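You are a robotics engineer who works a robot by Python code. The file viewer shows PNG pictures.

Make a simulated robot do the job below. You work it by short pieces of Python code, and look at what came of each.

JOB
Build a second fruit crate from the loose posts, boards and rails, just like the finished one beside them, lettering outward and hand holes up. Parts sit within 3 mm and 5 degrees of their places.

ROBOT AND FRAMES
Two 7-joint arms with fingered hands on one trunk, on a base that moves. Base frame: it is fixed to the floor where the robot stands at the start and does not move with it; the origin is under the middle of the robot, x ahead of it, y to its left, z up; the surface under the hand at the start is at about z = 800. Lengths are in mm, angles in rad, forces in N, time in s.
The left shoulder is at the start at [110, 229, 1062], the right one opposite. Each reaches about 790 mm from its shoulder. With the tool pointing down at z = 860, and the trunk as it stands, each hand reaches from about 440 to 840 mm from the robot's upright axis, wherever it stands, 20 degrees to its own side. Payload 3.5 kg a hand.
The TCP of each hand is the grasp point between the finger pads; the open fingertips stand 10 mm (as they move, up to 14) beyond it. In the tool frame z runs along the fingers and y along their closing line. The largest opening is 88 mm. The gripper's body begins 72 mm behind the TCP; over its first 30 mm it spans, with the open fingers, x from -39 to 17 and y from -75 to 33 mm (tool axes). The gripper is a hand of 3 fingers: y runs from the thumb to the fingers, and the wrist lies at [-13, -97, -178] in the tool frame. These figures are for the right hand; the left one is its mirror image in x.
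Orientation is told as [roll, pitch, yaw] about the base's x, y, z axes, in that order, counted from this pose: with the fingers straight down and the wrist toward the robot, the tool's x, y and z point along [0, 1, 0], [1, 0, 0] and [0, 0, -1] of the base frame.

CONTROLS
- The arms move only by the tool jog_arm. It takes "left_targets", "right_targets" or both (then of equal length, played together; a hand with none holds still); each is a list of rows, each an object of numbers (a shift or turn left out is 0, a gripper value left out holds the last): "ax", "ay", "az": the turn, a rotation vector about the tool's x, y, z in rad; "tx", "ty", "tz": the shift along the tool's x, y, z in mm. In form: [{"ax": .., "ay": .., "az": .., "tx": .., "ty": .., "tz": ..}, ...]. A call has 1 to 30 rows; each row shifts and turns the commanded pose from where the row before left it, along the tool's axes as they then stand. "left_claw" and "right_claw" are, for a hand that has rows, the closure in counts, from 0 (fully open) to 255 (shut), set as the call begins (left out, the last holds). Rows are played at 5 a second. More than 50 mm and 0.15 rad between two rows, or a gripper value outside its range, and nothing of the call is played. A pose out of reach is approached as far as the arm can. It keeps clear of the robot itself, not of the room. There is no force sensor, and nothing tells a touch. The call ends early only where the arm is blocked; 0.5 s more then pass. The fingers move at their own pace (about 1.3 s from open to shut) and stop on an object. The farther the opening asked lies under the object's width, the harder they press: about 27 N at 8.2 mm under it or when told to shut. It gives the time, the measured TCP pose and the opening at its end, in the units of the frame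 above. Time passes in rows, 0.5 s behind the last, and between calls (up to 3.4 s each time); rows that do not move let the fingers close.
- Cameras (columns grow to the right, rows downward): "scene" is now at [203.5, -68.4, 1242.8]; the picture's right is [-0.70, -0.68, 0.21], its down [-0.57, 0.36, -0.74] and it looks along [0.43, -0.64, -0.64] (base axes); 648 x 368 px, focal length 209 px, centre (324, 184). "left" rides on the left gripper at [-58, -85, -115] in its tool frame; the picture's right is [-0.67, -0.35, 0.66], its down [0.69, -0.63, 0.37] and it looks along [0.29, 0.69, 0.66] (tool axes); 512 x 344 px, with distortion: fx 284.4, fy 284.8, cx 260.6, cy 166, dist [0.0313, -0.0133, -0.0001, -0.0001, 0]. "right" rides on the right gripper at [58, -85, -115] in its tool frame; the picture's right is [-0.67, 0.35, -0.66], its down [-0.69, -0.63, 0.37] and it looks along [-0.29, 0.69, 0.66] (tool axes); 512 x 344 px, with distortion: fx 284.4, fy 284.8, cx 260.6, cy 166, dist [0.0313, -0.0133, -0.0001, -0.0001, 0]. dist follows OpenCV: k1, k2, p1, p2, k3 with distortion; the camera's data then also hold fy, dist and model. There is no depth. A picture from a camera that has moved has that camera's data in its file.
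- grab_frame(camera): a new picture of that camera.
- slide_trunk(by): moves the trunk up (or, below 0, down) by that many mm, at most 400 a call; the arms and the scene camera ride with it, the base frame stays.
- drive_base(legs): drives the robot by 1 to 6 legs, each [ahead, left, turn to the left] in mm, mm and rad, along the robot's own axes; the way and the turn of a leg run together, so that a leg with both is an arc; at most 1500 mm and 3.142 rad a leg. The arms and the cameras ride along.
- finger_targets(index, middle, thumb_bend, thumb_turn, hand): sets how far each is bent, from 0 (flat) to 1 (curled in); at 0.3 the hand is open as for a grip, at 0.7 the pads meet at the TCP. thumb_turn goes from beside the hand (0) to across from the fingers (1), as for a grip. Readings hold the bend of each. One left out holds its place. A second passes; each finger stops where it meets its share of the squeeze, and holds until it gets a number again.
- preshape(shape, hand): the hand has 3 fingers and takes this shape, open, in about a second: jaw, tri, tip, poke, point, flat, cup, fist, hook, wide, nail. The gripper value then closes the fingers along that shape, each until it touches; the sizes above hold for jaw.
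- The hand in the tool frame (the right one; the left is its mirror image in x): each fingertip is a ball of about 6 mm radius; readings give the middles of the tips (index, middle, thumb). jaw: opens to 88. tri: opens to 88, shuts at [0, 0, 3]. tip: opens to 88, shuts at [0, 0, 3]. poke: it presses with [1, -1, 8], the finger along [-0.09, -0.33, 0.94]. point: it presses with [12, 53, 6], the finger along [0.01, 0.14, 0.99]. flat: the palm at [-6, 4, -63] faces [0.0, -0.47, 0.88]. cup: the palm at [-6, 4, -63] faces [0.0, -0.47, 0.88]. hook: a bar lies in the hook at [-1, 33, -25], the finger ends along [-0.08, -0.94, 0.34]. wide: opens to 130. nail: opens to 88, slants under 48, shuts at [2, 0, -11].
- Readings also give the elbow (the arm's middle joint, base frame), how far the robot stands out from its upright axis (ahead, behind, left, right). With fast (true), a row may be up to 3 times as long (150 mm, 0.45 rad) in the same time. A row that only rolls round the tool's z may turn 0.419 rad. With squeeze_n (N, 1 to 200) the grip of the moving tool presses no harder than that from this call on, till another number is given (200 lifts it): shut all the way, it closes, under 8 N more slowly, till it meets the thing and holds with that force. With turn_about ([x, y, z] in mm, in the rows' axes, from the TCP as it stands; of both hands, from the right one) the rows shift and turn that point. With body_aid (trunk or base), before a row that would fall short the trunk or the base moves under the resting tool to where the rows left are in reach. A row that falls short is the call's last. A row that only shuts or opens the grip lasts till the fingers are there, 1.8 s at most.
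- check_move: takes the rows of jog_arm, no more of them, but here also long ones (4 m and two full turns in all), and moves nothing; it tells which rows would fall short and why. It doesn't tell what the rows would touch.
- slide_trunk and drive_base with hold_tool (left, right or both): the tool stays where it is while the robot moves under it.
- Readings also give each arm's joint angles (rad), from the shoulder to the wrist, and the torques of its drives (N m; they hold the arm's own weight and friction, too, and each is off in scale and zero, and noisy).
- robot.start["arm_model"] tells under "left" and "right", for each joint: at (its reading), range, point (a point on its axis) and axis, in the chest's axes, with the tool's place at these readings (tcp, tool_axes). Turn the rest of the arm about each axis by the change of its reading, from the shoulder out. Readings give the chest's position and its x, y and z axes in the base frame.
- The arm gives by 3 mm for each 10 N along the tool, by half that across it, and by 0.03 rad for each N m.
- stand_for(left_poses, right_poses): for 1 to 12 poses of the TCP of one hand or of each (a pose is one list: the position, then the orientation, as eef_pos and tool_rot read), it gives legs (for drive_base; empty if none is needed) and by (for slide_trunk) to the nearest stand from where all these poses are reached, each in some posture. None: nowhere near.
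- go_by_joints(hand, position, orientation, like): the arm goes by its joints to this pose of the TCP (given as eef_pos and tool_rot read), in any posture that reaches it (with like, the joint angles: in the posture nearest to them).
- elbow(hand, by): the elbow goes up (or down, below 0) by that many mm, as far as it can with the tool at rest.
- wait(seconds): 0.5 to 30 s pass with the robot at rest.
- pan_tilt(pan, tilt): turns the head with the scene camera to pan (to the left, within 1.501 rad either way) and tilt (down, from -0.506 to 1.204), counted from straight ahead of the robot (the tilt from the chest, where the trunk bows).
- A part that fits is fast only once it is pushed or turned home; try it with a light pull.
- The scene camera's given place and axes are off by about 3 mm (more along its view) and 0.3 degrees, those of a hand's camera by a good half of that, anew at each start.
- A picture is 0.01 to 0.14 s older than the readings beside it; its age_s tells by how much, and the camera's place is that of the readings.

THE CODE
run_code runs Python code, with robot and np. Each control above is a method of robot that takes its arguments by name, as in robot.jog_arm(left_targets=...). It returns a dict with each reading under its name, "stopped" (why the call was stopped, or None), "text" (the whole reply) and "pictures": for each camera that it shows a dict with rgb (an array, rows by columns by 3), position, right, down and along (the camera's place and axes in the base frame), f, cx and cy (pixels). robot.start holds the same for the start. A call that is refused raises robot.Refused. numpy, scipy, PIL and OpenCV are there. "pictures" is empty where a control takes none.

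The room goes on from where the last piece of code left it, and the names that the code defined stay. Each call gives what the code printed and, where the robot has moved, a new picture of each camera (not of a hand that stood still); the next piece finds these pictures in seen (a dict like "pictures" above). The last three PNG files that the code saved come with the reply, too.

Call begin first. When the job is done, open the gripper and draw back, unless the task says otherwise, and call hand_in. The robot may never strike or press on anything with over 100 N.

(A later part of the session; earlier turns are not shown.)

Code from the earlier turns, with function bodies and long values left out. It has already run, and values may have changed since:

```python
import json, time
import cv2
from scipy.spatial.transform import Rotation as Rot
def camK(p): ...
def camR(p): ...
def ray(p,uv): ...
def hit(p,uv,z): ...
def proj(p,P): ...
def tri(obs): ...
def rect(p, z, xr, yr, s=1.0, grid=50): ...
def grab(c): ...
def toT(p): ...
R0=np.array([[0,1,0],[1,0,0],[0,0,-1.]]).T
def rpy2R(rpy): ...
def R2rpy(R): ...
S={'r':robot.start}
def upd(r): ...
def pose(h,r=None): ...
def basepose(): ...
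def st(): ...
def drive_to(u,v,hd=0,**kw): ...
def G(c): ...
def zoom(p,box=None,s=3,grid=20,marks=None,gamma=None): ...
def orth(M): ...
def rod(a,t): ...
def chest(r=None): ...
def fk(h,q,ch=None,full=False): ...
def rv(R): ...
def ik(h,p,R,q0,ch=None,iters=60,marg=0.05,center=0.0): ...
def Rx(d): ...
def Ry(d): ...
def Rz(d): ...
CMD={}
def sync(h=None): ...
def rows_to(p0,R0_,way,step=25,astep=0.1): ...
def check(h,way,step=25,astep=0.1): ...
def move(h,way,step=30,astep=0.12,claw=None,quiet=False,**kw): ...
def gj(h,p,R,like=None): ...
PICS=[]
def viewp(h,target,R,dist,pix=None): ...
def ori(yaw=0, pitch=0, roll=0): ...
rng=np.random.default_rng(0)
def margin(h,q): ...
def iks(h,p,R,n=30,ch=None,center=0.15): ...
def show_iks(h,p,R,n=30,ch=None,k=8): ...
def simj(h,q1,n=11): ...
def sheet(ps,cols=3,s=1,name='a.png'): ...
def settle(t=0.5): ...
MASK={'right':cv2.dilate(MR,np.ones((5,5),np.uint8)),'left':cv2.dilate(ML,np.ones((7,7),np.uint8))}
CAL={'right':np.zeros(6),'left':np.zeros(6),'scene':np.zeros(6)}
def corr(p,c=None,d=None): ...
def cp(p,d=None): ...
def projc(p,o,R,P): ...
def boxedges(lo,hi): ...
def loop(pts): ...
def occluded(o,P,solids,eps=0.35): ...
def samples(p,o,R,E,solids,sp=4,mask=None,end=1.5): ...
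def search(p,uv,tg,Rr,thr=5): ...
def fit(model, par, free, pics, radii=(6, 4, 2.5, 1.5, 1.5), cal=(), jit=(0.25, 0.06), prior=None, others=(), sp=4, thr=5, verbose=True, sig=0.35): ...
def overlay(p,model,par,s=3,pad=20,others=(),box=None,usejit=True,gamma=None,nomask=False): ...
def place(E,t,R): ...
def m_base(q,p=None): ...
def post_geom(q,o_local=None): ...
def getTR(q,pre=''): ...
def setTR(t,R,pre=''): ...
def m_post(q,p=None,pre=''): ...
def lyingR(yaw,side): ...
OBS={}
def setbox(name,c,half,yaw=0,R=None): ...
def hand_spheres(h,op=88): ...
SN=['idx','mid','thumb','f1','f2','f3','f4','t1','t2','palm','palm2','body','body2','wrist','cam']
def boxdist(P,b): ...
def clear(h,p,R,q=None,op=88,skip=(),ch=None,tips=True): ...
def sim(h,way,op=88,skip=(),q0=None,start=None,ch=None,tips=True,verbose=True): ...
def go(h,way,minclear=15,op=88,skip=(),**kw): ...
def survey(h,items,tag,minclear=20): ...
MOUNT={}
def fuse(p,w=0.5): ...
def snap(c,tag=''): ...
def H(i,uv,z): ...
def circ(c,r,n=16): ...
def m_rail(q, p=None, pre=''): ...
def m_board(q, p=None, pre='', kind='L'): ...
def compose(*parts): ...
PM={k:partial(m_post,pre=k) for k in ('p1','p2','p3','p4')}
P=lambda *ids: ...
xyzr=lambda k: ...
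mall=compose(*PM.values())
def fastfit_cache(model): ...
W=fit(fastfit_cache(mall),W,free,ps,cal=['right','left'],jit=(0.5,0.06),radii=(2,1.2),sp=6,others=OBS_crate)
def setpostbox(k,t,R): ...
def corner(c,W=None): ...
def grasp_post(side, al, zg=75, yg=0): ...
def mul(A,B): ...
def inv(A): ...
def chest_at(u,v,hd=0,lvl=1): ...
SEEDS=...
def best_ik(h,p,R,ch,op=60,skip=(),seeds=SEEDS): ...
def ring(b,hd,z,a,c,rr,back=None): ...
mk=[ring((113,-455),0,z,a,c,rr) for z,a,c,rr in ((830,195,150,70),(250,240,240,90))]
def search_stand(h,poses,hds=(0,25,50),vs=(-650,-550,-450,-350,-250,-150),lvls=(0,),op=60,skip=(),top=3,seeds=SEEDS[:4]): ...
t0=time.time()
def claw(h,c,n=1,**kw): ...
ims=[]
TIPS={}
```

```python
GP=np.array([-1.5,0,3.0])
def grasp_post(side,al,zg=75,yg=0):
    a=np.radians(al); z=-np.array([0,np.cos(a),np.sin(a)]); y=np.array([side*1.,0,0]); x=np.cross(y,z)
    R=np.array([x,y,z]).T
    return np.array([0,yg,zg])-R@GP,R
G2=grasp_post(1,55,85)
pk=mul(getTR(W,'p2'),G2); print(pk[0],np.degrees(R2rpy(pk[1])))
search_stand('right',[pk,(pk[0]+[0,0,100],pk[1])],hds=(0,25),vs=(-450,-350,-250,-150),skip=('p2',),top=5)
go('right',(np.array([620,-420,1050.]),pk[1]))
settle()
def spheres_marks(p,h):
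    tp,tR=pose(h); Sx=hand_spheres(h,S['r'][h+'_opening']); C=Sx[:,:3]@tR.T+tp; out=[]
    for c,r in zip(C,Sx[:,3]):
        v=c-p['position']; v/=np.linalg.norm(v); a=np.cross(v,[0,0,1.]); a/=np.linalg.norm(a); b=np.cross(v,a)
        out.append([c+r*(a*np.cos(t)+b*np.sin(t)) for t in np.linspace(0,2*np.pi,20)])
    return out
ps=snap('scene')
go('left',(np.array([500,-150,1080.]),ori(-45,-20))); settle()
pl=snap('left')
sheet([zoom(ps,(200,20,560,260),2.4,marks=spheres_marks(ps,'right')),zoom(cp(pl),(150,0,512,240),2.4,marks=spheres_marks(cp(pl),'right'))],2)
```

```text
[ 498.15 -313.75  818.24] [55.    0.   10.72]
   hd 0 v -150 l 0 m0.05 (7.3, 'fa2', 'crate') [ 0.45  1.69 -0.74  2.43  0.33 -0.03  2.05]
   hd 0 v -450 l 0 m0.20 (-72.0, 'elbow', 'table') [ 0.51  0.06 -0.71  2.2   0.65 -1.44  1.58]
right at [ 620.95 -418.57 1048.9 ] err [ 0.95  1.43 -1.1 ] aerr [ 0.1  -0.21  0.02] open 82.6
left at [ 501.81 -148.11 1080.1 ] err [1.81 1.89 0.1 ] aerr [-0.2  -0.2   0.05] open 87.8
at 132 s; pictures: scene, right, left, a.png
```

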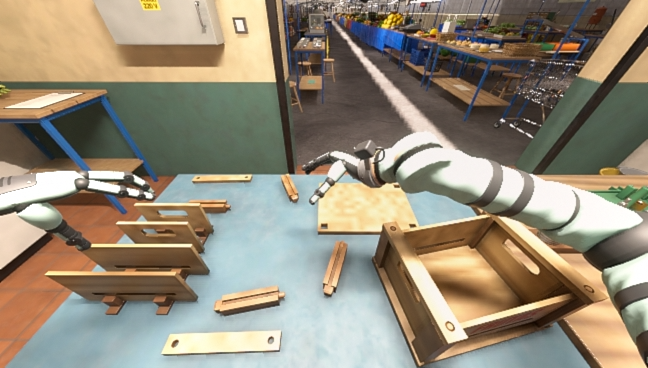

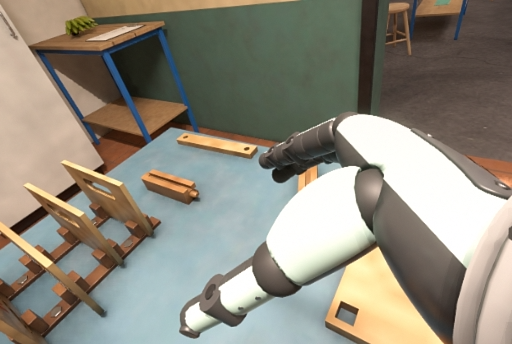

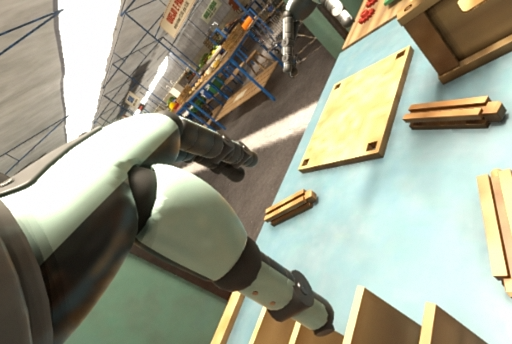

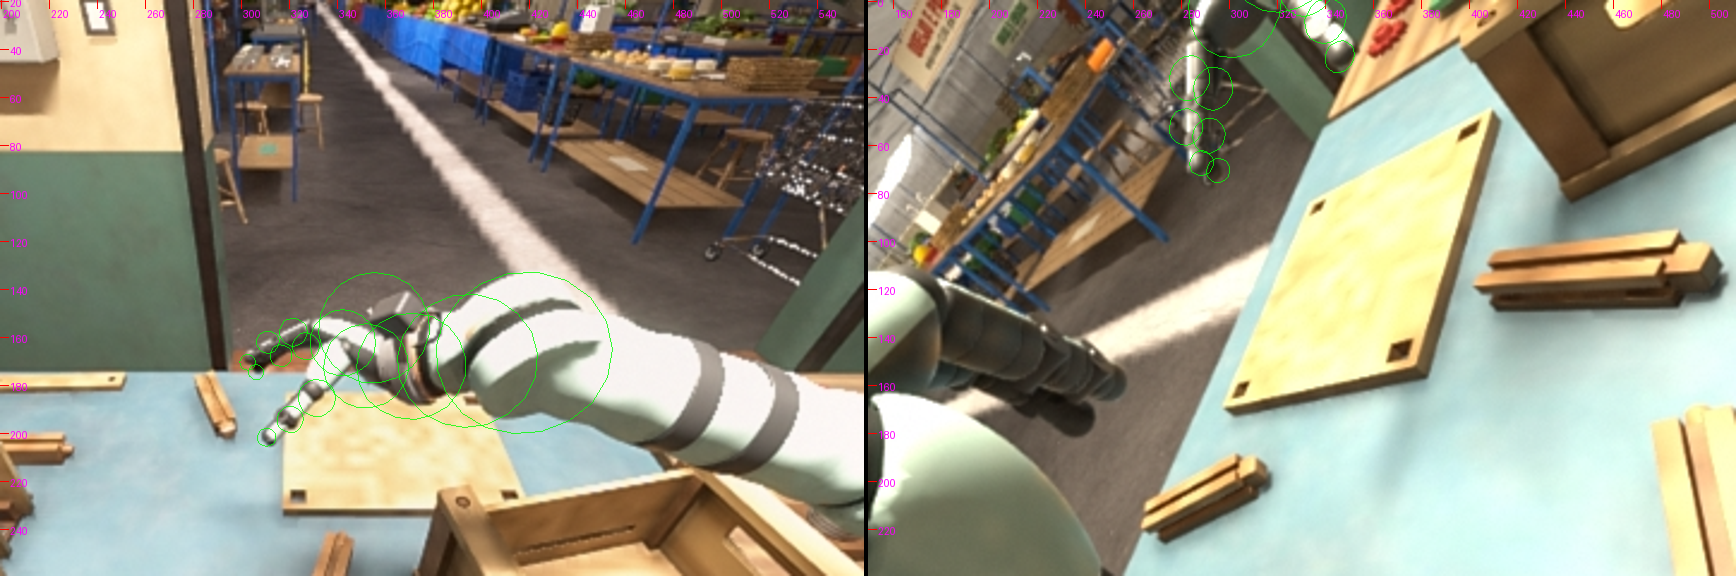

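```python
def search_stand(h,poses,hds=(0,25,50),vs=(-650,-550,-450,-350,-250,-150),us=(120,),lvls=(0,),op=60,skip=(),top=3,seeds=SEEDS[:3]):
    out=[]
    for hd in hds:
      for u in us:
        for v in vs:
            for l in lvls:
                ch=chest_at(u,v,hd,l); sh=ch[0]+ch[1]@np.array([37,-235 if h=='right' else 235,5])
                if max(np.linalg.norm(p+R@[-13 if h=='right' else 13,-97,-178]-sh) for p,R in poses)>580: continue
                bs=[]
                for p,R in poses:
                    b=best_ik(h,p,R,ch,op,skip,seeds)
                    if b is None: break
                    bs.append(b)
                else:
                    out.append((min(b[0] for b in bs),hd,v,l,min(b[1] for b in bs),min(b[2] for b in bs),bs[0][3],u))
    out.sort(key=lambda x:-(x[0]+0.2*x[4]))
    for o in out[:top]: print('   hd',o[1],'u',o[7],'v',o[2],'l',o[3],'m%.2f'%o[4],o[5],o[6])
    return out
print('p2');search_stand('right',[pk,(pk[0]+[0,0,100],pk[1])],hds=(0,25),us=(-100,-30,40),vs=(-350,-250,-150),lvls=(0,1),skip=('p2',),top=6)
pk4=mul(getTR(W,'p4'),grasp_post(1,60,100))
print('p4');search_stand('right',[pk4,(pk4[0]+[0,0,100],pk4[1])],hds=(0,25),us=(120,),vs=(-350,-250,-150),lvls=(0,1),skip=('p4',),top=4)
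```

```text
p2
   hd 0 u -100 v -350 l 1 m0.97 (12.7, 'f2', 'table') [ 1.02  0.57 -0.9   1.35  1.48 -0.54  0.89]
   hd 0 u -100 v -250 l 1 m0.93 (12.7, 'f2', 'table') [ 0.85  0.7  -0.68  1.4   1.77 -0.71  0.6 ]
   hd 0 u -100 v -150 l 1 m0.84 (12.7, 'f2', 'table') [ 0.72  0.75 -0.41  1.33  1.99 -0.97  0.4 ]
   hd 0 u -100 v -150 l 0 m0.82 (12.7, 'f2', 'table') [ 0.82  0.98 -0.46  1.6   1.98 -0.88  0.64]
   hd 0 u -100 v -250 l 0 m0.76 (12.7, 'f2', 'table') [ 1.01  0.9  -0.74  1.66  1.65 -0.68  0.95]
   hd 0 u -30 v -150 l 1 m0.68 (12.7, 'f2', 'table') [ 0.56  0.96 -0.51  1.67  1.97 -0.74  0.46]
p4
   hd 25 u 120 v -250 l 1 m0.84 (10.2, 'f2', 'table') [ 0.7   0.69 -0.53  1.48  0.75 -0.54  1.62]
   hd 0 u 120 v -150 l 1 m0.83 (10.2, 'f2', 'table') [ 1.08  0.42 -0.85  1.06  1.5  -0.42  0.82]
   hd 25 u 120 v -350 l 1 m0.83 (9.7, 'elbow', 'p1') [ 0.88  0.43 -0.54  1.23  0.58 -0.57  1.66]
   hd 25 u 120 v -150 l 1 m0.73 (10.2, 'f2', 'table') [ 0.58  1.   -0.58  1.6   0.92 -0.33  1.55]
at 132 s; pictures: none, as the robot has not moved
```

```python
def polymask(pts,d=5):
    m=np.zeros((344,512),np.uint8); cv2.fillPoly(m,[np.array(pts,np.int32)],1); return cv2.dilate(m,np.ones((d,d),np.uint8))
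body=[(338,110),(375,110),(430,128),(512,185),(512,344),(440,344),(378,250)]
M32=polymask([(238,190),(250,172),(268,155),(285,137)]+body+[(300,282),(278,292),(258,282),(228,278),(214,256),(220,233),(240,232),(258,243),(268,222),(254,212)])
M8=polymask([(233,205),(245,182),(262,165),(280,144)]+body+[(305,266),(285,277),(262,266),(232,260),(220,240),(224,224),(238,220)])
go('left',(np.array([450,-150,1120.]),R0))
drive_to(-70,-280,0); sync(); st()
hov=(pk[0]+[0,0,110],pk[1])
go('right',hov,claw=40); settle(); st()
p=snap('right','p2hover')
print(clear('right',*pose('right'),S['r']['right_joint angles'],70))
sim('right',pk,op=70,skip=('p2',))
overlay(p,mall,W,s=2,box=(0,0,512,344),usejit=False).save('a.png')
```

```text
left at [ 451.84 -147.69 1119.3 ] err [ 1.84  2.31 -0.7 ] aerr [-0.17 -0.29  0.26] open 87.8
left [ 267.46   27.37 1119.2 ] rpy [ 0.11 -0.17  0.14] open 87.8 q [ 2.19  2.1  -1.25  2.5   2.35 -1.75  1.46] elb [  -6.7   244.33 1205.7 ]
right [ 437.28 -244.54 1049.9 ] rpy [55.06 -0.11 10.86] open 82.6 q [ 1.38  0.95 -0.91  2.01  1.38 -0.87  1.83] elb [ 270.07 -676.77 1079.8 ]
base (array([ -68.76, -276.83]), np.float64(-0.0014808570811907784)) out [577.0, 253.0, 596.0, 467.0] trunk [-185.0, 269.0] chest [ -40.09 -274.5  1105.5 ] t 136.4
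right at [ 497.03 -312.86  929.1 ] err [-1.12  0.89  0.86] aerr [ 0.1  -0.21  0.13] open 75.6
left [ 267.41   26.92 1119.3 ] rpy [ 0.17 -0.17  0.14] open 87.8 q [ 2.19  2.1  -1.25  2.5   2.35 -1.75  1.46] elb [  -6.7   244.33 1205.7 ]
right [ 497.33 -312.53  929.4 ] rpy [55.06 -0.23 10.86] open 75.6 q [ 1.13  0.96 -0.95  1.74  1.56 -0.57  1.18] elb [ 236.25 -699.17 1025.7 ]
base (array([ -68.6 , -276.98]), np.float64(-0.0014808570811907784)) out [636.0, 253.0, 596.0, 492.0] trunk [-185.0, 269.0] chest [ -39.91 -274.97 1105.5 ] t 139.2
(44.6, 'fa3', 'crate')
sim clear (2.6, 'mid', 'table', array([ 498., -314.,  818.])) margin 0.81 err 0.000 q [ 0.97  0.81 -0.98  1.54  1.64 -0.43  0.8 ]
at 139 s; pictures: scene, right, left, a.png
```

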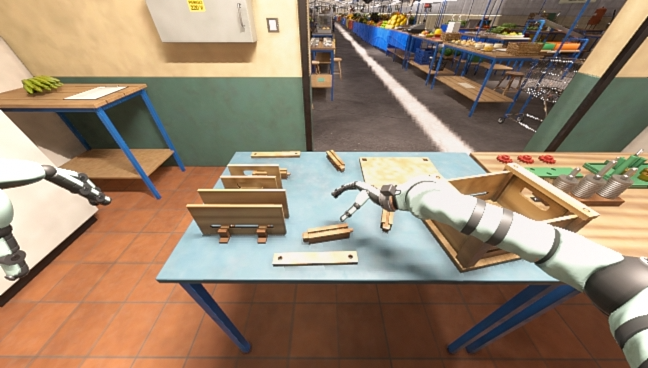

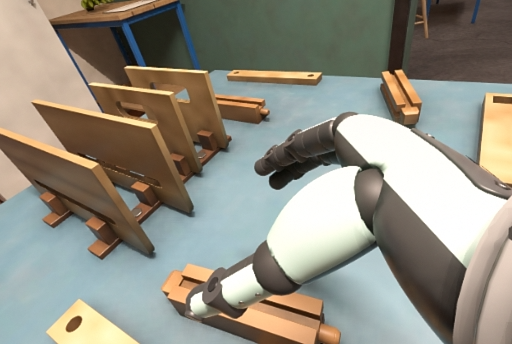

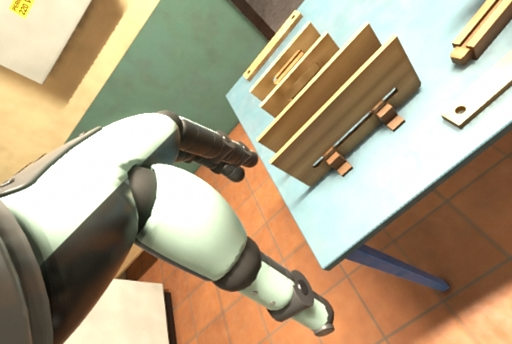

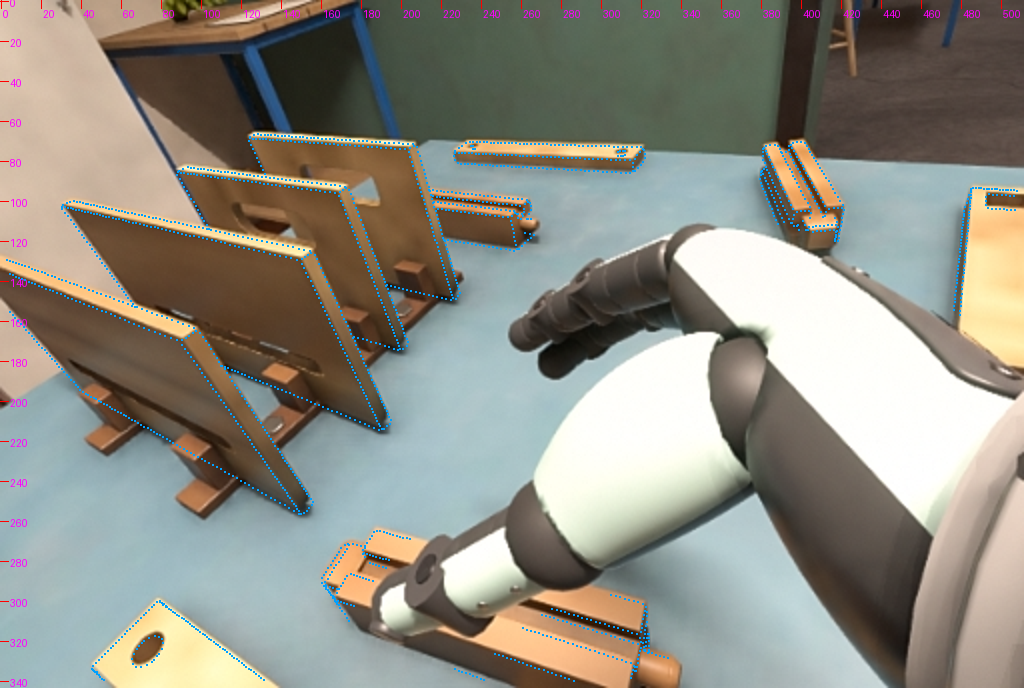

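```python
def tool_of(p,jit=True):
    # tool pose implied by the (fitted) camera pose
    o,R=corr(p,None,p.get('jit') if jit else None); h=p['cam']; c=CAL[h]
    mt=MOUNT[h][0]+MOUNT[h][1]@c[:3]; mR=MOUNT[h][1]@Rot.from_rotvec(np.radians(c[3:])).as_matrix()
    return mul((o,R),inv((mt,mR)))
def dpose(A,B): return np.r_[A[0]-B[0],np.degrees(rv(A[1]@B[1].T))]
go('right',(pk[0]+[0,0,35],pk[1]),op=70,skip=('p2',),claw=70,step=15); settle()
p=snap('right','p2near'); p['mask']=M32|MASK['right']
mw=fastfit_cache(compose(*[PM[k] for k in PM]))
fit(mw,W,[],[p],jit=(0.7,0.1),radii=(3,2,1.2))
print(dpose(tool_of(p),CMD['right']), p['jit'])
print(clear('right',*pose('right'),S['r']['right_joint angles'],60))
overlay(p,mall,W,s=2,box=(0,0,512,344)).save('a.png')
```

```text
sim clear (14.9, 'fa3', 'crate', array([ 498., -314.,  853.])) margin 0.82 err 0.000 q [ 1.02  0.86 -0.98  1.61  1.58 -0.47  0.94]
Traceback (most recent call last):
  File "code37", line 8, in <module>
    go('right',(pk[0]+[0,0,35],pk[1]),op=70,skip=('p2',),claw=70,step=15); settle()
    ~~^^^^^^^^^^^^^^^^^^^^^^^^^^^^^^^^^^^^^^^^^^^^^^^^^^^^^^^^^^^^^^^^^^^
  File "code20", line 50, in go
    if c[0]<minclear: sim(h,way,op,skip); raise RuntimeError('too close')
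                                          ^^^^^^^^^^^^^^^^^^^^^^^^^^^^^^^
RuntimeError: too close
at 139 s; pictures: none, as the robot has not moved
```

```python
drive_to(-70,-180,0,hold_tool='right'); sync(); st()
sim('right',pk,op=70,skip=('p2',),tips=False)
q=sim('right',pk,op=70,skip=('p2','table'),tips=False)
```

```text
left [ 265.17  122.89 1119.8 ] rpy [ 0.17 -0.17  0.14] open 87.8 q [ 2.19  2.1  -1.25  2.5   2.35 -1.75  1.46] elb [  -6.45  346.07 1206.2 ]
right [ 496.53 -312.95  929.6 ] rpy [55.06 -0.23 10.86] open 75.6 q [ 0.96  1.12 -0.78  1.71  2.   -0.66  0.74] elb [ 192.52 -642.16 1021.6 ]
base (array([ -66.97, -181.03]), np.float64(-0.0014808570811907784)) out [637.0, 254.0, 595.0, 540.0] trunk [-185.0, 269.0] chest [ -41.26 -178.54 1106.4 ] t 141.9
sim clear (12.7, 'f2', 'table', array([ 498., -314.,  818.])) margin 0.83 err 0.000 q [ 0.79  0.92 -0.75  1.5   2.04 -0.63  0.41]
sim clear (19.9, 't1', 'r1', array([ 498., -314.,  818.])) margin 0.83 err 0.000 q [ 0.79  0.92 -0.75  1.5   2.04 -0.63  0.41]
at 142 s; pictures: scene, left
```

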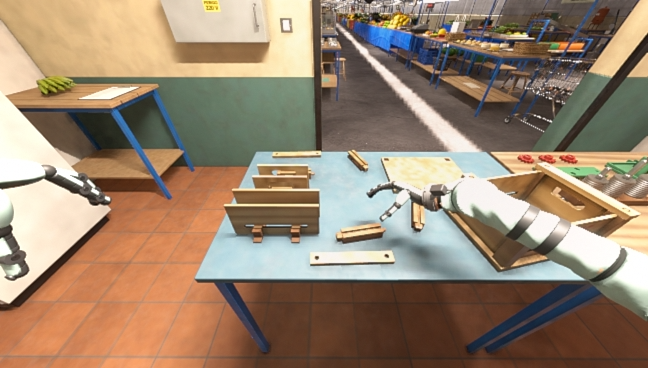

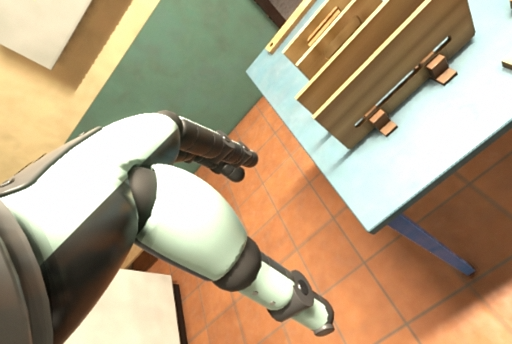

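```python
go('right',(pk[0]+[0,0,30],pk[1]),op=70,skip=('p2',),claw=70,step=15); settle()
p=snap('right','p2near'); p['mask']=M32|MASK['right']
mw=fastfit_cache(compose(*[PM[k] for k in PM]))
fit(mw,W,[],[p],jit=(0.7,0.1),radii=(3,2,1.2))
print(dpose(tool_of(p),CMD['right']), p['jit'])
print(clear('right',*pose('right'),S['r']['right_joint angles'],60,skip=('p2','table','r1')))
overlay(p,mall,W,s=2,box=(0,0,512,344)).save('a.png')
```

```text
right at [ 498.24 -314.33  846.1 ] err [ 0.08 -0.58 -2.14] aerr [ 0.08 -0.1   0.19] open 62.3
n 989 med|r| 0.21 inl 0.96 
[ 0.64 -0.63 -2.02  0.15 -0.07  0.11] [ 0.17  0.41 -0.19 -0.02 -0.01  0.02]
(43.7, 'fa3', 'crate')
at 144 s; pictures: scene, right, a.png
```

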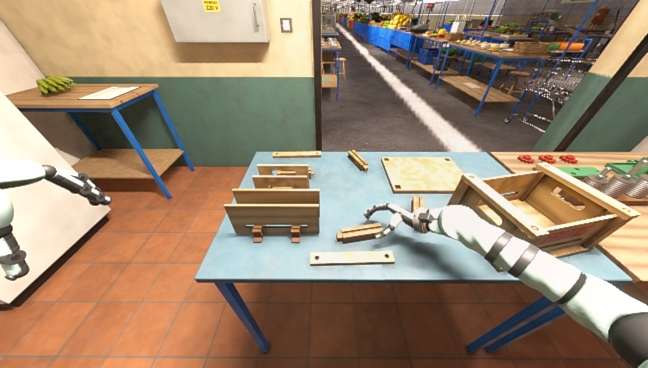

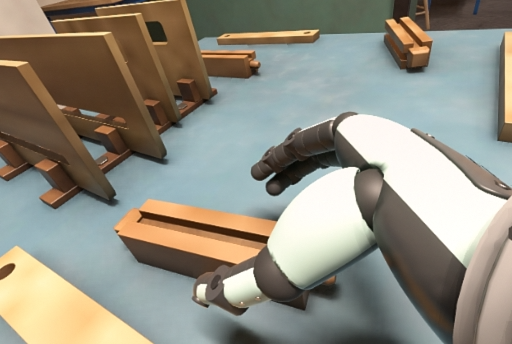

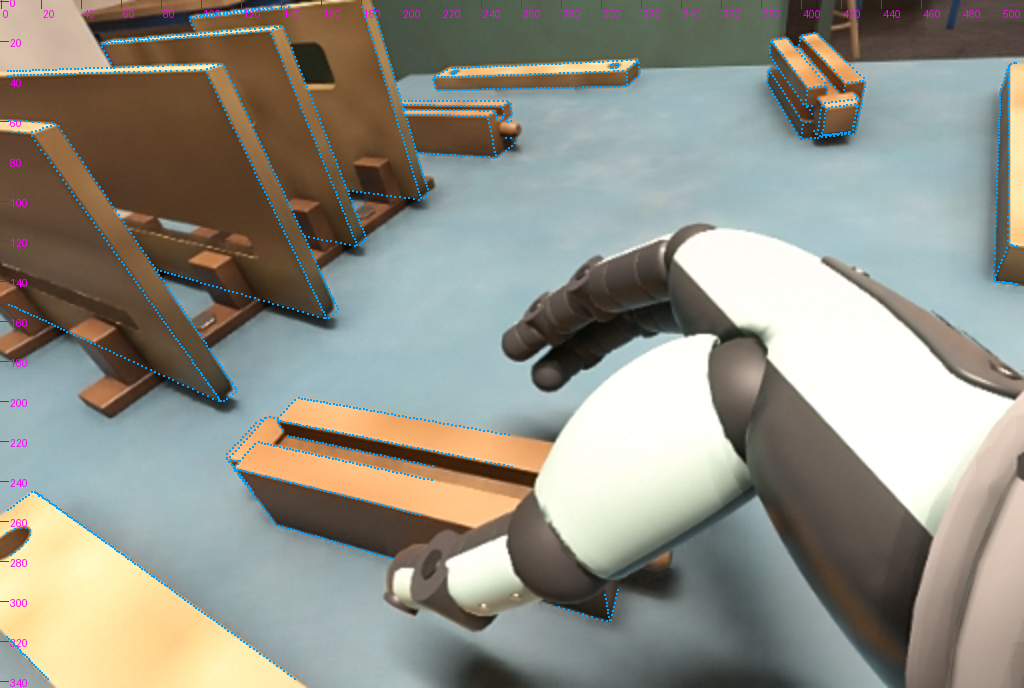

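```python
def recal(p): CMD[p['cam']]=tool_of(p)
recal(p)
move('right',(pk[0]+[0,0,0.5],pk[1]),step=8); settle()
r=claw('right',150); r=claw('right',255,n=4)
print(r['right_opening'],r['right_fingertips'],r['right_bend'], dpose(pose('right'),CMD['right']))
move('right',(pk[0]+[0,0,25],pk[1]),step=8); settle()
p=snap('right','held'); p['mask']=M32
def inhand(p,g,model=m_post,free=('x','y','z','rx','ry','rz'),radii=(8,5,3,2,1.2),others=(),**kw):
    # g: object pose in the tool frame (guess). returns fitted object pose in tool frame
    p.pop('jit',None); T=tool_of(p,False); q=dict(W,**setTR(*mul(T,g)))
    q=fit(model,q,list(free),[p],jit=None,radii=radii,sp=3,others=others,prior=dict(x=8,y=8,z=8,rx=8,ry=8,rz=8),**kw)
    return mul(inv(T),getTR(q)),q
g0=inv(G2); g,q=inhand(p,g0)
print('in-hand change (post axes)',g0[1].T@(g[0]-g0[0]),np.degrees(rv(g0[1].T@g[1])))
overlay(p,m_post,q,s=900).save('a.png')
```

```text
right at [ 496.52 -313.48  819.4 ] err [-1.63  0.26  0.66] aerr [ 0.26 -0.13  0.13] open 62.3
23.4 [[7.3, 18.1, 3.6], [-8.9, 19.3, 3.3], [-0.3, -19.8, 1.9]] [0.59, 0.58, 0.57, 1.0] [-1.67  0.35  1.06  0.07 -0.04  0.13]
right at [ 498.48 -314.12  844.4 ] err [ 0.33 -0.38  1.16] aerr [ 0.01 -0.06  0.02] open 23.3
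n 314 med|r| 0.15 inl 0.98 x=480.73(0.16) y=-230.21(0.61) z=838.63(0.37) rx=-0.57(0.39) ry=-1.41(0.16) rz=1.45(0.30)
in-hand change (post axes) [-1.49 -2.47  0.67] [-0.82  1.45  1.28]
at 150 s; pictures: scene, right, a.png
```

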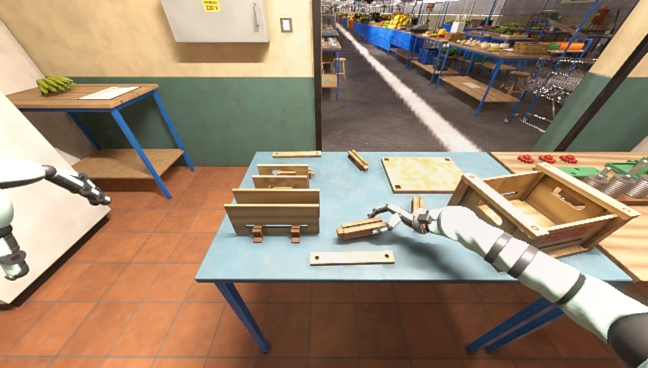

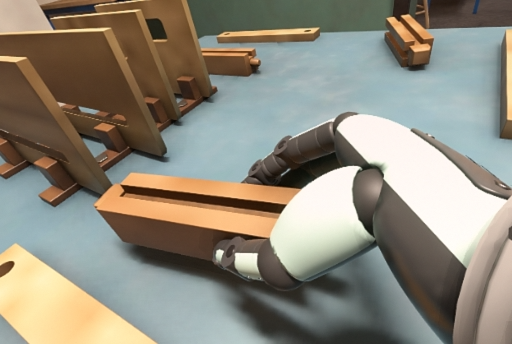

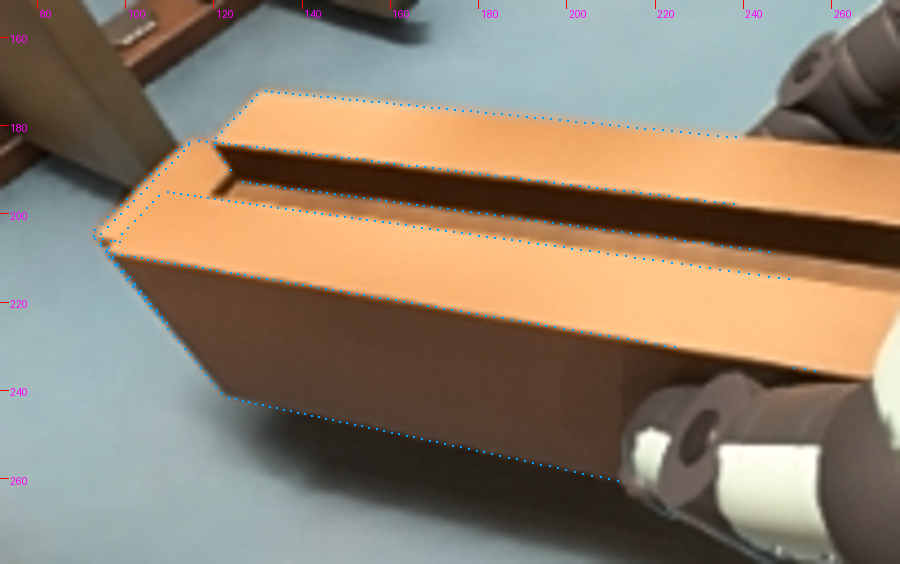

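```python
HELD={'right':None,'left':None}
def post_sph(g): return np.array([np.r_[g[0]+g[1]@[0,0,z],r] for z,r in ((-6,12),(15,22),(40,22),(65,22),(90,22),(110,22),(128,8))])
_hs=hand_spheres
def clear(h,p,R,q=None,op=88,skip=(),ch=None,tips=True,held=True):
    Sx=hand_spheres(h,op); nm=list(SN)
    if not tips: Sx=Sx[3:];nm=nm[3:]
    if HELD[h] is not None and held and 'held' not in skip: Sx=np.vstack([Sx,HELD[h]]); nm+=['held']*len(HELD[h])
    P=Sx[:,:3]@R.T+p; r=Sx[:,3]
    if q is not None:
        pts=fk(h,q,ch,True)[2]; ex=[pts[3]+(pts[5]-pts[3])*s for s in (0,.2,.4,.6,.8)]+[pts[2]+(pts[3]-pts[2])*.5]
        P=np.vstack([P,ex]); r=np.r_[r,[62,55,52,50,50,60]]; nm+=['elbow','fa1','fa2','fa3','fa4','ua']
    best=(1e9,'','')
    for k,b in OBS.items():
        if k in skip: continue
        d=boxdist(P,b)-r; i=d.argmin()
        if d[i]<best[0]: best=(round(float(d[i]),1),nm[i],k)
    return best
GH=g; HELD['right']=post_sph(g); OBS.pop('p2'); 
go('right',(pk[0]+[0,0,240],pk[1]),op=30,skip=('held',),minclear=10); settle()
p=snap('right','held'); p['mask']=M32; g,q=inhand(p,GH,radii=(3,2,1.2)); print(dpose(g,GH)); GH=g
def at_stand(u,v,hd):
    # chest and commanded pose after driving there with the arm riding along
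    b,h0=basepose(); M=mul((np.array([u,v,0.]),Rz(hd)),inv((np.r_[b,0],Rz(np.degrees(h0)))))
    return mul(M,chest()),{h:mul(M,CMD[h]) for h in CMD}
tg=mul(corner('FR'),inv(GH)); print(tg[0],np.degrees(R2rpy(tg[1])))
for u,v,hd in ((115,-450,0),(115,-550,0),(115,-500,15),(115,-600,20),(115,-500,30)):
    ch,c=at_stand(u,v,hd); print(u,v,hd,c['right'][0])
    sim('right',[(tg[0]+[-80,60,150],tg[1]),(tg[0]+[0,0,50],tg[1]),tg],op=30,start=c['right'],ch=ch,skip=('plate','table'))
```

```text
right at [ 498.25 -313.25 1057.4 ] err [ 0.1   0.5  -0.84] aerr [-0.13  0.09  0.02] open 23.4
n 88 med|r| 0.36 inl 0.69 x=481.05(0.43) y=-233.22(1.65) z=1055.16(0.99) rx=-2.77(0.90) ry=-0.43(0.50) rz=-2.58(0.75)
[ 0.25 -0.99 -4.78 -2.06 -2.8   1.56]
[ 890.32 -711.35  898.78] [-31.36   1.13  88.84]
115 -450 0 [ 680.25 -581.7  1058.24]
sim clear (41.5, 'elbow', 'crate', array([ 890., -711.,  899.])) margin 0.05 err 0.148 q [ 1.39  0.6  -0.42  0.48  1.87 -1.44 -1.45]
115 -550 0 [ 680.25 -681.7  1058.24]
sim clear (59.7, 'elbow', 'crate', array([ 890., -711.,  924.])) margin 0.05 err 0.099 q [ 1.61  0.37 -0.61  0.08  1.98 -1.28 -1.6 ]
115 -500 15 [ 695.08 -480.91 1058.24]
sim clear (26.5, 'elbow', 'crate', array([ 890., -711.,  899.])) margin 0.62 err 0.000 q [ 1.14  0.95 -0.45  0.79  2.   -1.33 -1.3 ]
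115 -600 20 [ 691.21 -530.43 1058.24]
sim clear (21.5, 'elbow', 'crate', array([ 890., -711.,  899.])) margin 0.67 err 0.000 q [ 1.09  1.   -0.55  1.04  1.88 -1.17 -1.05]
115 -500 30 [ 670.37 -331.43 1058.24]
sim clear (47.4, 'elbow', 'crate', array([ 890., -711.,  899.])) margin 0.50 err 0.000 q [ 0.62  1.39 -0.31  1.1   2.25 -1.14 -1.3 ]
at 153 s; pictures: scene, right
```

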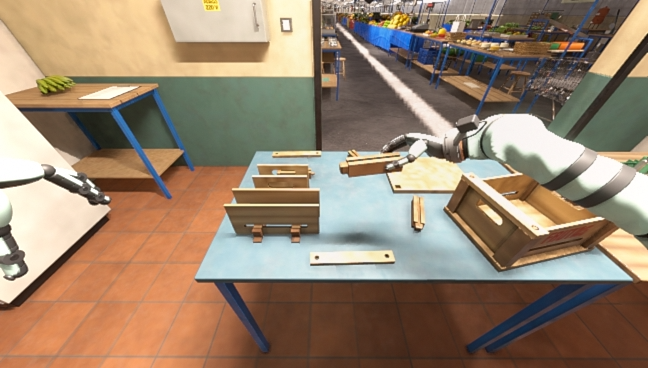

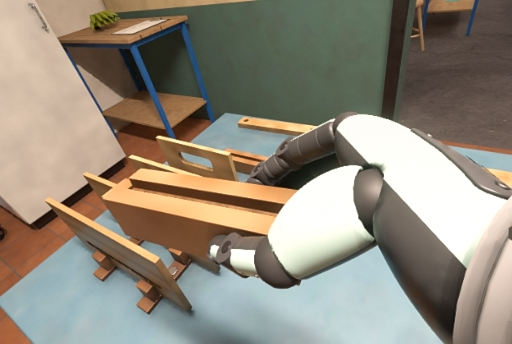

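```python
g1,_=inhand(PICS[-2],g0)
def rel(g,g0,zg=85):
    a=g[0]+g[1]@[0,0,zg]-(g0[0]+g0[1]@[0,0,zg]); b=g[0]+g[1]@[0,0,-16]-(g0[0]+g0[1]@[0,0,-16])
    return 'grip',g0[1].T@a,'tip',g0[1].T@b,'rot',np.degrees(rv(g0[1].T@g[1]))
g,q=inhand(p,g1,radii=(10,8,5,3,2,1.2)); print(*rel(g1,g0)); print(*rel(g,g0))
settle(3); p2=snap('right','held'); p2['mask']=M32
g2,q2=inhand(p2,g,radii=(4,3,2,1.2)); print(*rel(g2,g0)); print(S['r']['right_fingertips'],S['r']['right_opening'])
sheet([overlay(p,m_post,q,s=800),overlay(p2,m_post,q2,s=800)],2)
```

```text
n 314 med|r| 0.15 inl 0.98 x=480.73(0.16) y=-230.21(0.61) z=838.63(0.37) rx=-0.57(0.39) ry=-1.41(0.16) rz=1.45(0.30)
n 302 med|r| 0.20 inl 0.94 x=486.78(0.22) y=-228.02(0.75) z=1051.78(0.45) rx=-1.76(0.48) ry=4.84(0.17) rz=-4.10(0.41)
grip [ 0.65 -1.23  0.64] tip [-1.89 -2.71  0.68] rot [-0.82  1.45  1.28]
grip [ 0.35 -0.34  0.27] tip [ 4.83 -3.37  0.41] rot [-1.63 -2.6  -3.85]
n 123 med|r| 0.50 inl 0.64 x=484.66(0.38) y=-229.54(1.30) z=1051.80(0.84) rx=-2.13(0.80) ry=0.35(0.37) rz=-1.31(0.62)
grip [-3.99  2.83  1.14] tip [ 2.71 -3.83  1.58] rot [-3.63 -3.96 -4.56]
[[7.0, 17.9, 3.3], [-8.9, 18.3, 3.4], [0.4, -18.9, 1.8]] 23.5
at 156 s; pictures: scene, a.png
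```

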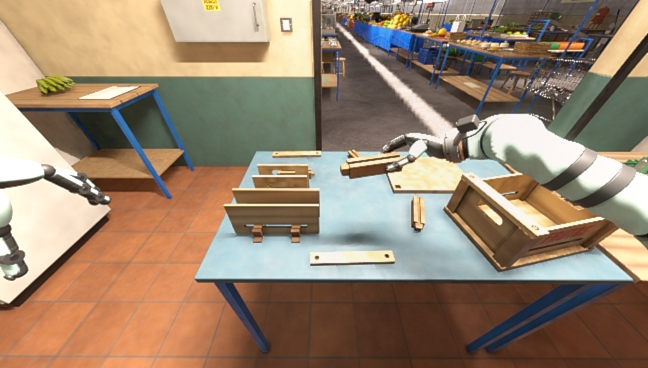

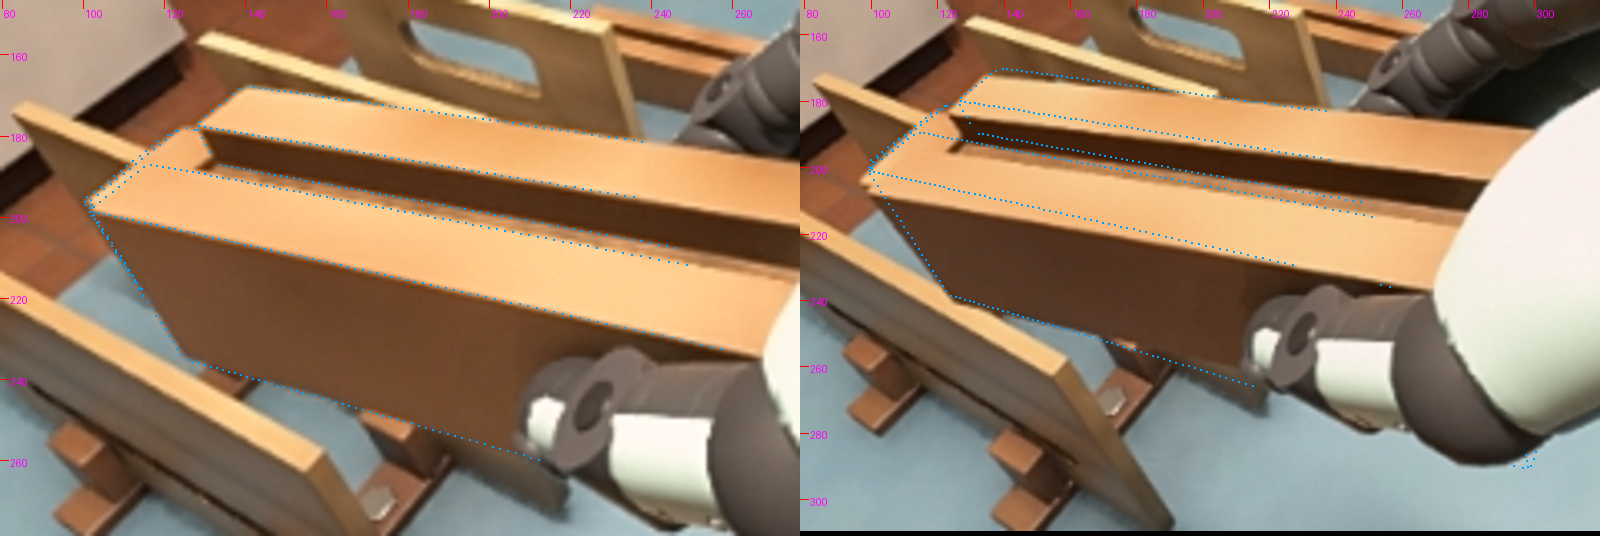

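```python
def track(g,n=8,dt=0.5,mask=None,model=m_post,ref=None,zg=85,h='right'):
    for i in range(n):
        if dt: settle(dt)
        p=snap(h,'trk'); p['mask']=M32 if mask is None else mask
        g,q=inhand(p,g,model=model,radii=(10,8,5,3,2,1.2),verbose=False)
        r=S['r']; print(r['t'],*rel(g,ref if ref is not None else g0,zg),r[h+'_opening'],np.array(r[h+'_fingertips'])[:,1])
    return g,q,p
g,q,p=track(g,8)
overlay(p,m_post,q,s=800).save('a.png')
```

```text
156.2 grip [-5.6   3.11 16.04] tip [-5.91  6.02 16.08] rot [  1.62   0.41 -16.09] 23.5 [ 17.9  19.6 -18.5]
156.7 grip [-2.4   2.79  5.65] tip [-2.81 -2.14  5.77] rot [ -2.81  -0.27 -20.41] 23.5 [ 17.9  19.6 -19.6]
157.2 grip [0.35 1.83 2.28] tip [-2.01 -2.61  2.41] rot [ -2.75   0.82 -22.75] 23.6 [ 17.9  19.6 -19.4]
157.7 grip [0.42 1.74 2.11] tip [-2.05 -2.57  2.24] rot [ -2.69   0.9  -22.74] 23.6 [ 17.9  19.6 -19.4]
158.2 grip [0.74 1.48 2.47] tip [-1.99 -1.47  2.55] rot [ -1.96   1.19 -22.94] 23.6 [ 17.9  20.1 -19.2]
158.7 grip [0.01 2.83 7.94] tip [0.49 2.58 7.94] rot [ -0.08  -0.3  -24.72] 23.5 [ 17.9  18.4 -19.7]
159.2 grip [-1.39  4.41  4.76] tip [ 2.32 -0.45  4.95] rot [ -2.26  -2.66 -24.53] 23.6 [ 18.8  18.3 -20. ]
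159.8 grip [0.19 2.18 4.32] tip [-1.3  -0.68  4.37] rot [ -1.77   0.5  -23.58] 23.6 [ 18.   18.9 -21. ]
at 160 s; pictures: scene, a.png
```

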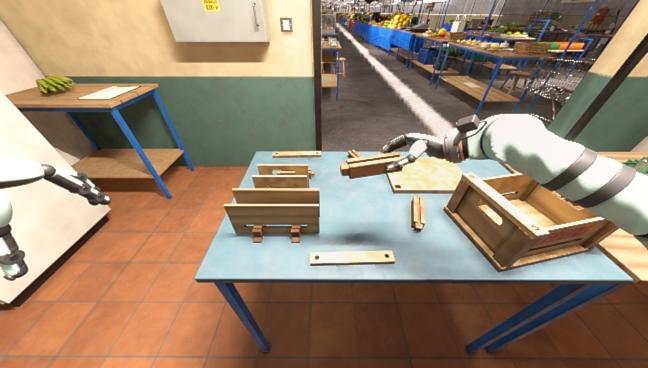

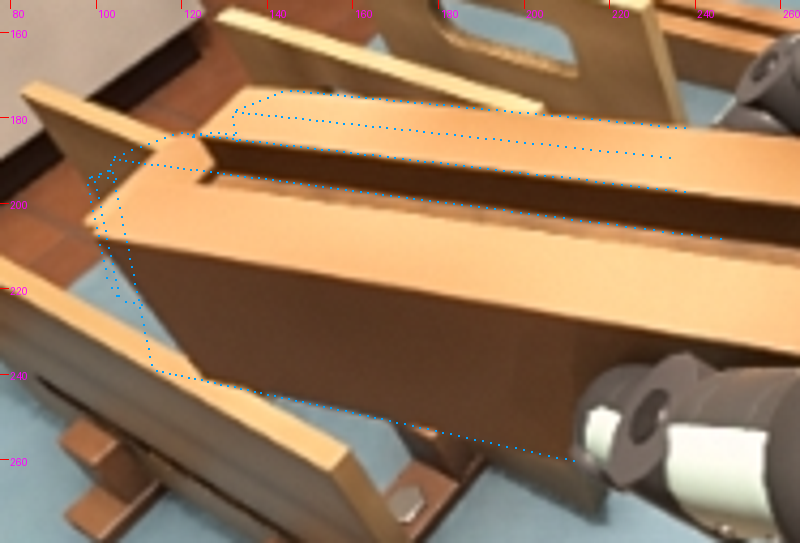

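```python
from scipy.ndimage import gaussian_filter
def gradim(p,s):
    k='_g%.1f'%s
    if k not in p:
        a=p['rgb'].astype(np.float32)
        gx=gaussian_filter(a,(s,s,0),order=(0,1,0))*s*2.5; gy=gaussian_filter(a,(s,s,0),order=(1,0,0))*s*2.5
        p[k]=np.dstack([(gx*gx).mean(2),(gx*gy).mean(2),(gy*gy).mean(2)]).astype(np.float32)
    return p[k]
def coarse(p,model,q,pivot,sd=(1.5,1.5,1.5,3,3,3),others=(),N=1500,keep=4,pre=''):
    o,R=corr(p); E,sol=model(q,p); idx,ts,uv,tg=samples(p,o,R,E,list(sol)+list(others),sp=4)
    P=E[idx,0]+(E[idx,1]-E[idx,0])*ts[:,None]; n=np.c_[-tg[:,1],tg[:,0]]
    t0,R0_=getTR(q,pre); c=t0+R0_@np.array(pivot,float); sd=np.array(sd,float)
    Hh,Ww=p['rgb'].shape[:2]
    def score(X,s):
        Rs=Rot.from_rotvec(np.radians(X[:,3:])@R0_.T).as_matrix()
        Q=np.einsum('kij,nj->kni',Rs,P-c)+c+(X[:,:3]@R0_.T)[:,None]
        u=projc(p,o,R,Q.reshape(-1,3)).reshape(len(X),-1,2).astype(np.float32)
        Gm=cv2.remap(gradim(p,s),u[...,0],u[...,1],cv2.INTER_LINEAR)
        v=np.sqrt(np.maximum(Gm[...,0]*n[:,0]**2+2*Gm[...,1]*n[:,0]*n[:,1]+Gm[...,2]*n[:,1]**2,0))
        return (v/(v+25)).mean(1)-0.003*((X/sd)**2).sum(1)
    X=rng.normal(size=(N,6))*sd; X[0]=0
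    for s,k in ((2.5,0.4),(2.5,0.25),(1.5,0.15),(1.5,0.1),(0.8,0.06),(0.8,0.04)):
        sc=score(X,s); b=X[np.argsort(-sc)[:N//25]]
        X=np.vstack([b,np.repeat(b,24,0)+rng.normal(size=(len(b)*24,6))*sd*k])
    sc=score(X,0.8); x=X[sc.argmax()]
    Rn=Rot.from_rotvec(R0_@np.radians(x[3:])).as_matrix()
    return dict(q,**setTR(c+Rn@(t0-c)+R0_@x[:3],Rn@R0_,pre)),sc.max()
def inhand(p,g,model=m_post,free=('x','y','z','rx','ry','rz'),radii=(2.5,1.5,1.2),others=(),pivot=None,sd=(1.5,1.5,1.5,3,3,3),**kw):
    p.pop('jit',None); T=tool_of(p,False); q=dict(W,**setTR(*mul(T,g)))
    if sd is not None: q,sc=coarse(p,model,q,inv(g)[0] if pivot is None else pivot,sd,others)
    q=fit(model,q,list(free),[p],jit=None,radii=radii,sp=3,others=others,prior=dict(x=5,y=5,z=5,rx=5,ry=5,rz=5),**kw)
    return mul(inv(T),getTR(q)),q
t0=time.time()
for p in PICS[-11:]:
    g,q=inhand(p,g0,verbose=False); print(p['read']['t'],*rel(g,g0))
print(time.time()-t0)
overlay(p,m_post,q,s=800).save('a.png')
```

```text
150.0 grip [ 0.65 -1.23  0.64] tip [-1.89 -2.71  0.68] rot [-0.82  1.45  1.28]
152.7 grip [ 0.34 -0.33  0.24] tip [ 4.87 -3.43  0.39] rot [-1.67 -2.63 -3.85]
155.7 grip [ 1.   -1.75  0.71] tip [ 0.01 -4.5   0.75] rot [-1.56  0.56  0.31]
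156.2 grip [ 1.05 -2.3   0.9 ] tip [-4.83 -6.9   1.18] rot [-2.49  3.43  4.17]
156.7 grip [ 1.19 -2.27  0.87] tip [-4.05 -6.29  1.09] rot [-2.19  3.04  3.51]
157.2 grip [ 1.15 -1.83  0.63] tip [-2.1  -5.06  0.73] rot [-1.8   1.87  1.86]
157.7 grip [ 1.01 -1.69  0.47] tip [-1.93 -5.25  0.58] rot [-1.99  1.7   1.89]
158.2 grip [ 1.06 -1.61  0.61] tip [-1.34 -4.89  0.69] rot [-1.84  1.38  1.32]
158.7 grip [ 0.41 -0.34  0.27] tip [ 4.04 -4.06  0.4 ] rot [-2.06 -2.11 -2.88]
159.2 grip [ 0.61 -0.61  0.3 ] tip [ 3.43 -4.33  0.41] rot [-2.08 -1.65 -2.36]
159.8 grip [ 0.8  -1.29  0.77] tip [ 0.14 -5.07  0.85] rot [-2.15  0.37 -0.42]
13.217376470565796
at 160 s; pictures: a.png
```

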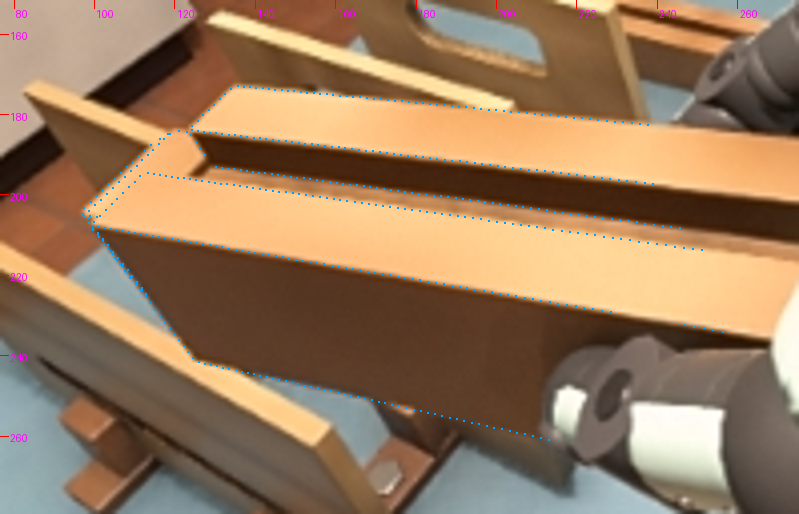

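```python
move('right',(pk[0]+[0,0,14],pk[1]),step=20)
def track(ref,n=8,dt=0.5,mask=None,model=m_post,zg=85,h='right',**kw):
    for i in range(n):
        if dt: settle(dt)
        p=snap(h,'trk'); p['mask']=M32 if mask is None else mask
        g,q=inhand(p,ref,model=model,verbose=False,**kw)
        r=S['r']; print(r['t'],*rel(g,ref,zg),r[h+'_opening'],np.array(r[h+'_fingertips'])[:,1])
    return g,q,p
claw('right',198,n=3)
g,q,p=track(g0,6)
```

```text
right at [ 497.47 -312.05  834.1 ] err [-0.68  1.7   1.86] aerr [-0.06  0.05 -0.04] open 23.5
164.1 grip [ 0.39 -2.13  1.84] tip [ 2.16 -9.59  2.13] rot [-4.2  -1.12 -3.15] 24.8 [ 18.9  19.3 -19.4]
164.6 grip [ 0.34 -2.12  1.96] tip [ 1.32 -8.98  2.19] rot [-3.88 -0.64 -2.46] 24.8 [ 18.9  19.3 -19.4]
165.1 grip [ 0.51 -2.4   1.81] tip [  2.16 -10.16   2.12] rot [-4.38 -1.06 -3.23] 24.5 [ 18.7  19.3 -19.4]
165.7 grip [ 0.4  -2.17  1.69] tip [ 1.19 -9.97  1.99] rot [-4.42 -0.56 -2.68] 25.0 [ 18.7  19.3 -19.4]
166.2 grip [ 0.41 -2.19  1.69] tip [ 1.19 -9.97  1.99] rot [-4.41 -0.55 -2.68] 25.0 [ 18.7  19.3 -19.4]
166.7 grip [ 0.42 -2.18  1.84] tip [ 1.09 -9.79  2.13] rot [-4.31 -0.48 -2.63] 25.0 [ 18.7  19.3 -19.4]
at 167 s; pictures: scene, right
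```

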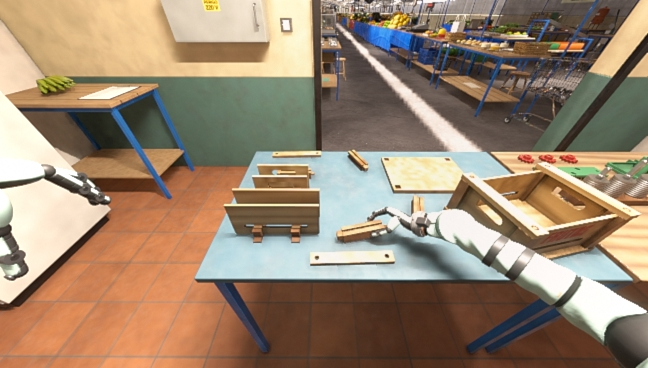

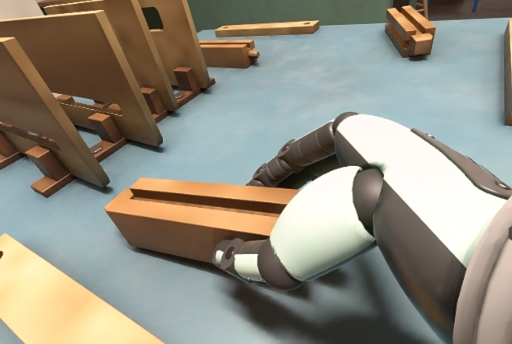

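```python
move('right',(pk[0]+[0,0,40],pk[1]),step=10)
g,q,p=track(g,7,dt=0.7)
print(S['r']['right_bend'])
```

```text
right at [ 499.47 -313.64  858.4 ] err [1.32 0.11 0.16] aerr [-0.17 -0.03  0.02] open 25.0
168.4 grip [ 0.01 -0.02 -0.2 ] tip [ 0.1  -0.22 -0.2 ] rot [-0.11 -0.05 -0.05] 25.0 [ 18.7  19.3 -19.4]
169.1 grip [-0.02  0.02 -0.21] tip [ 0.1  -0.22 -0.2 ] rot [-0.14 -0.07 -0.05] 25.0 [ 18.7  19.3 -19.4]
169.8 grip [ 0.03 -0.03 -0.2 ] tip [ 0.09 -0.21 -0.2 ] rot [-0.1  -0.03 -0.04] 25.0 [ 18.7  19.3 -19.4]
170.5 grip [ 0.04 -0.11 -0.11] tip [-0.71  0.47 -0.1 ] rot [0.33 0.42 0.84] 24.7 [ 18.8  19.2 -19.4]
171.2 grip [ 0.29 -0.41  0.06] tip [-2.2   0.58  0.09] rot [0.6  1.4  2.68] 25.2 [ 18.8  19.2 -19.8]
171.9 grip [ 0.26 -0.36  0.09] tip [-2.18  0.61  0.12] rot [0.58 1.38 2.65] 25.2 [ 18.8  19.2 -19.8]
172.6 grip [ 0.09  0.31 -0.23] tip [-0.79  1.08 -0.23] rot [0.44 0.49 1.61] 25.2 [ 18.8  19.2 -20.2]
[0.59, 0.58, 0.57, 1.0]
at 173 s; pictures: scene, right
```

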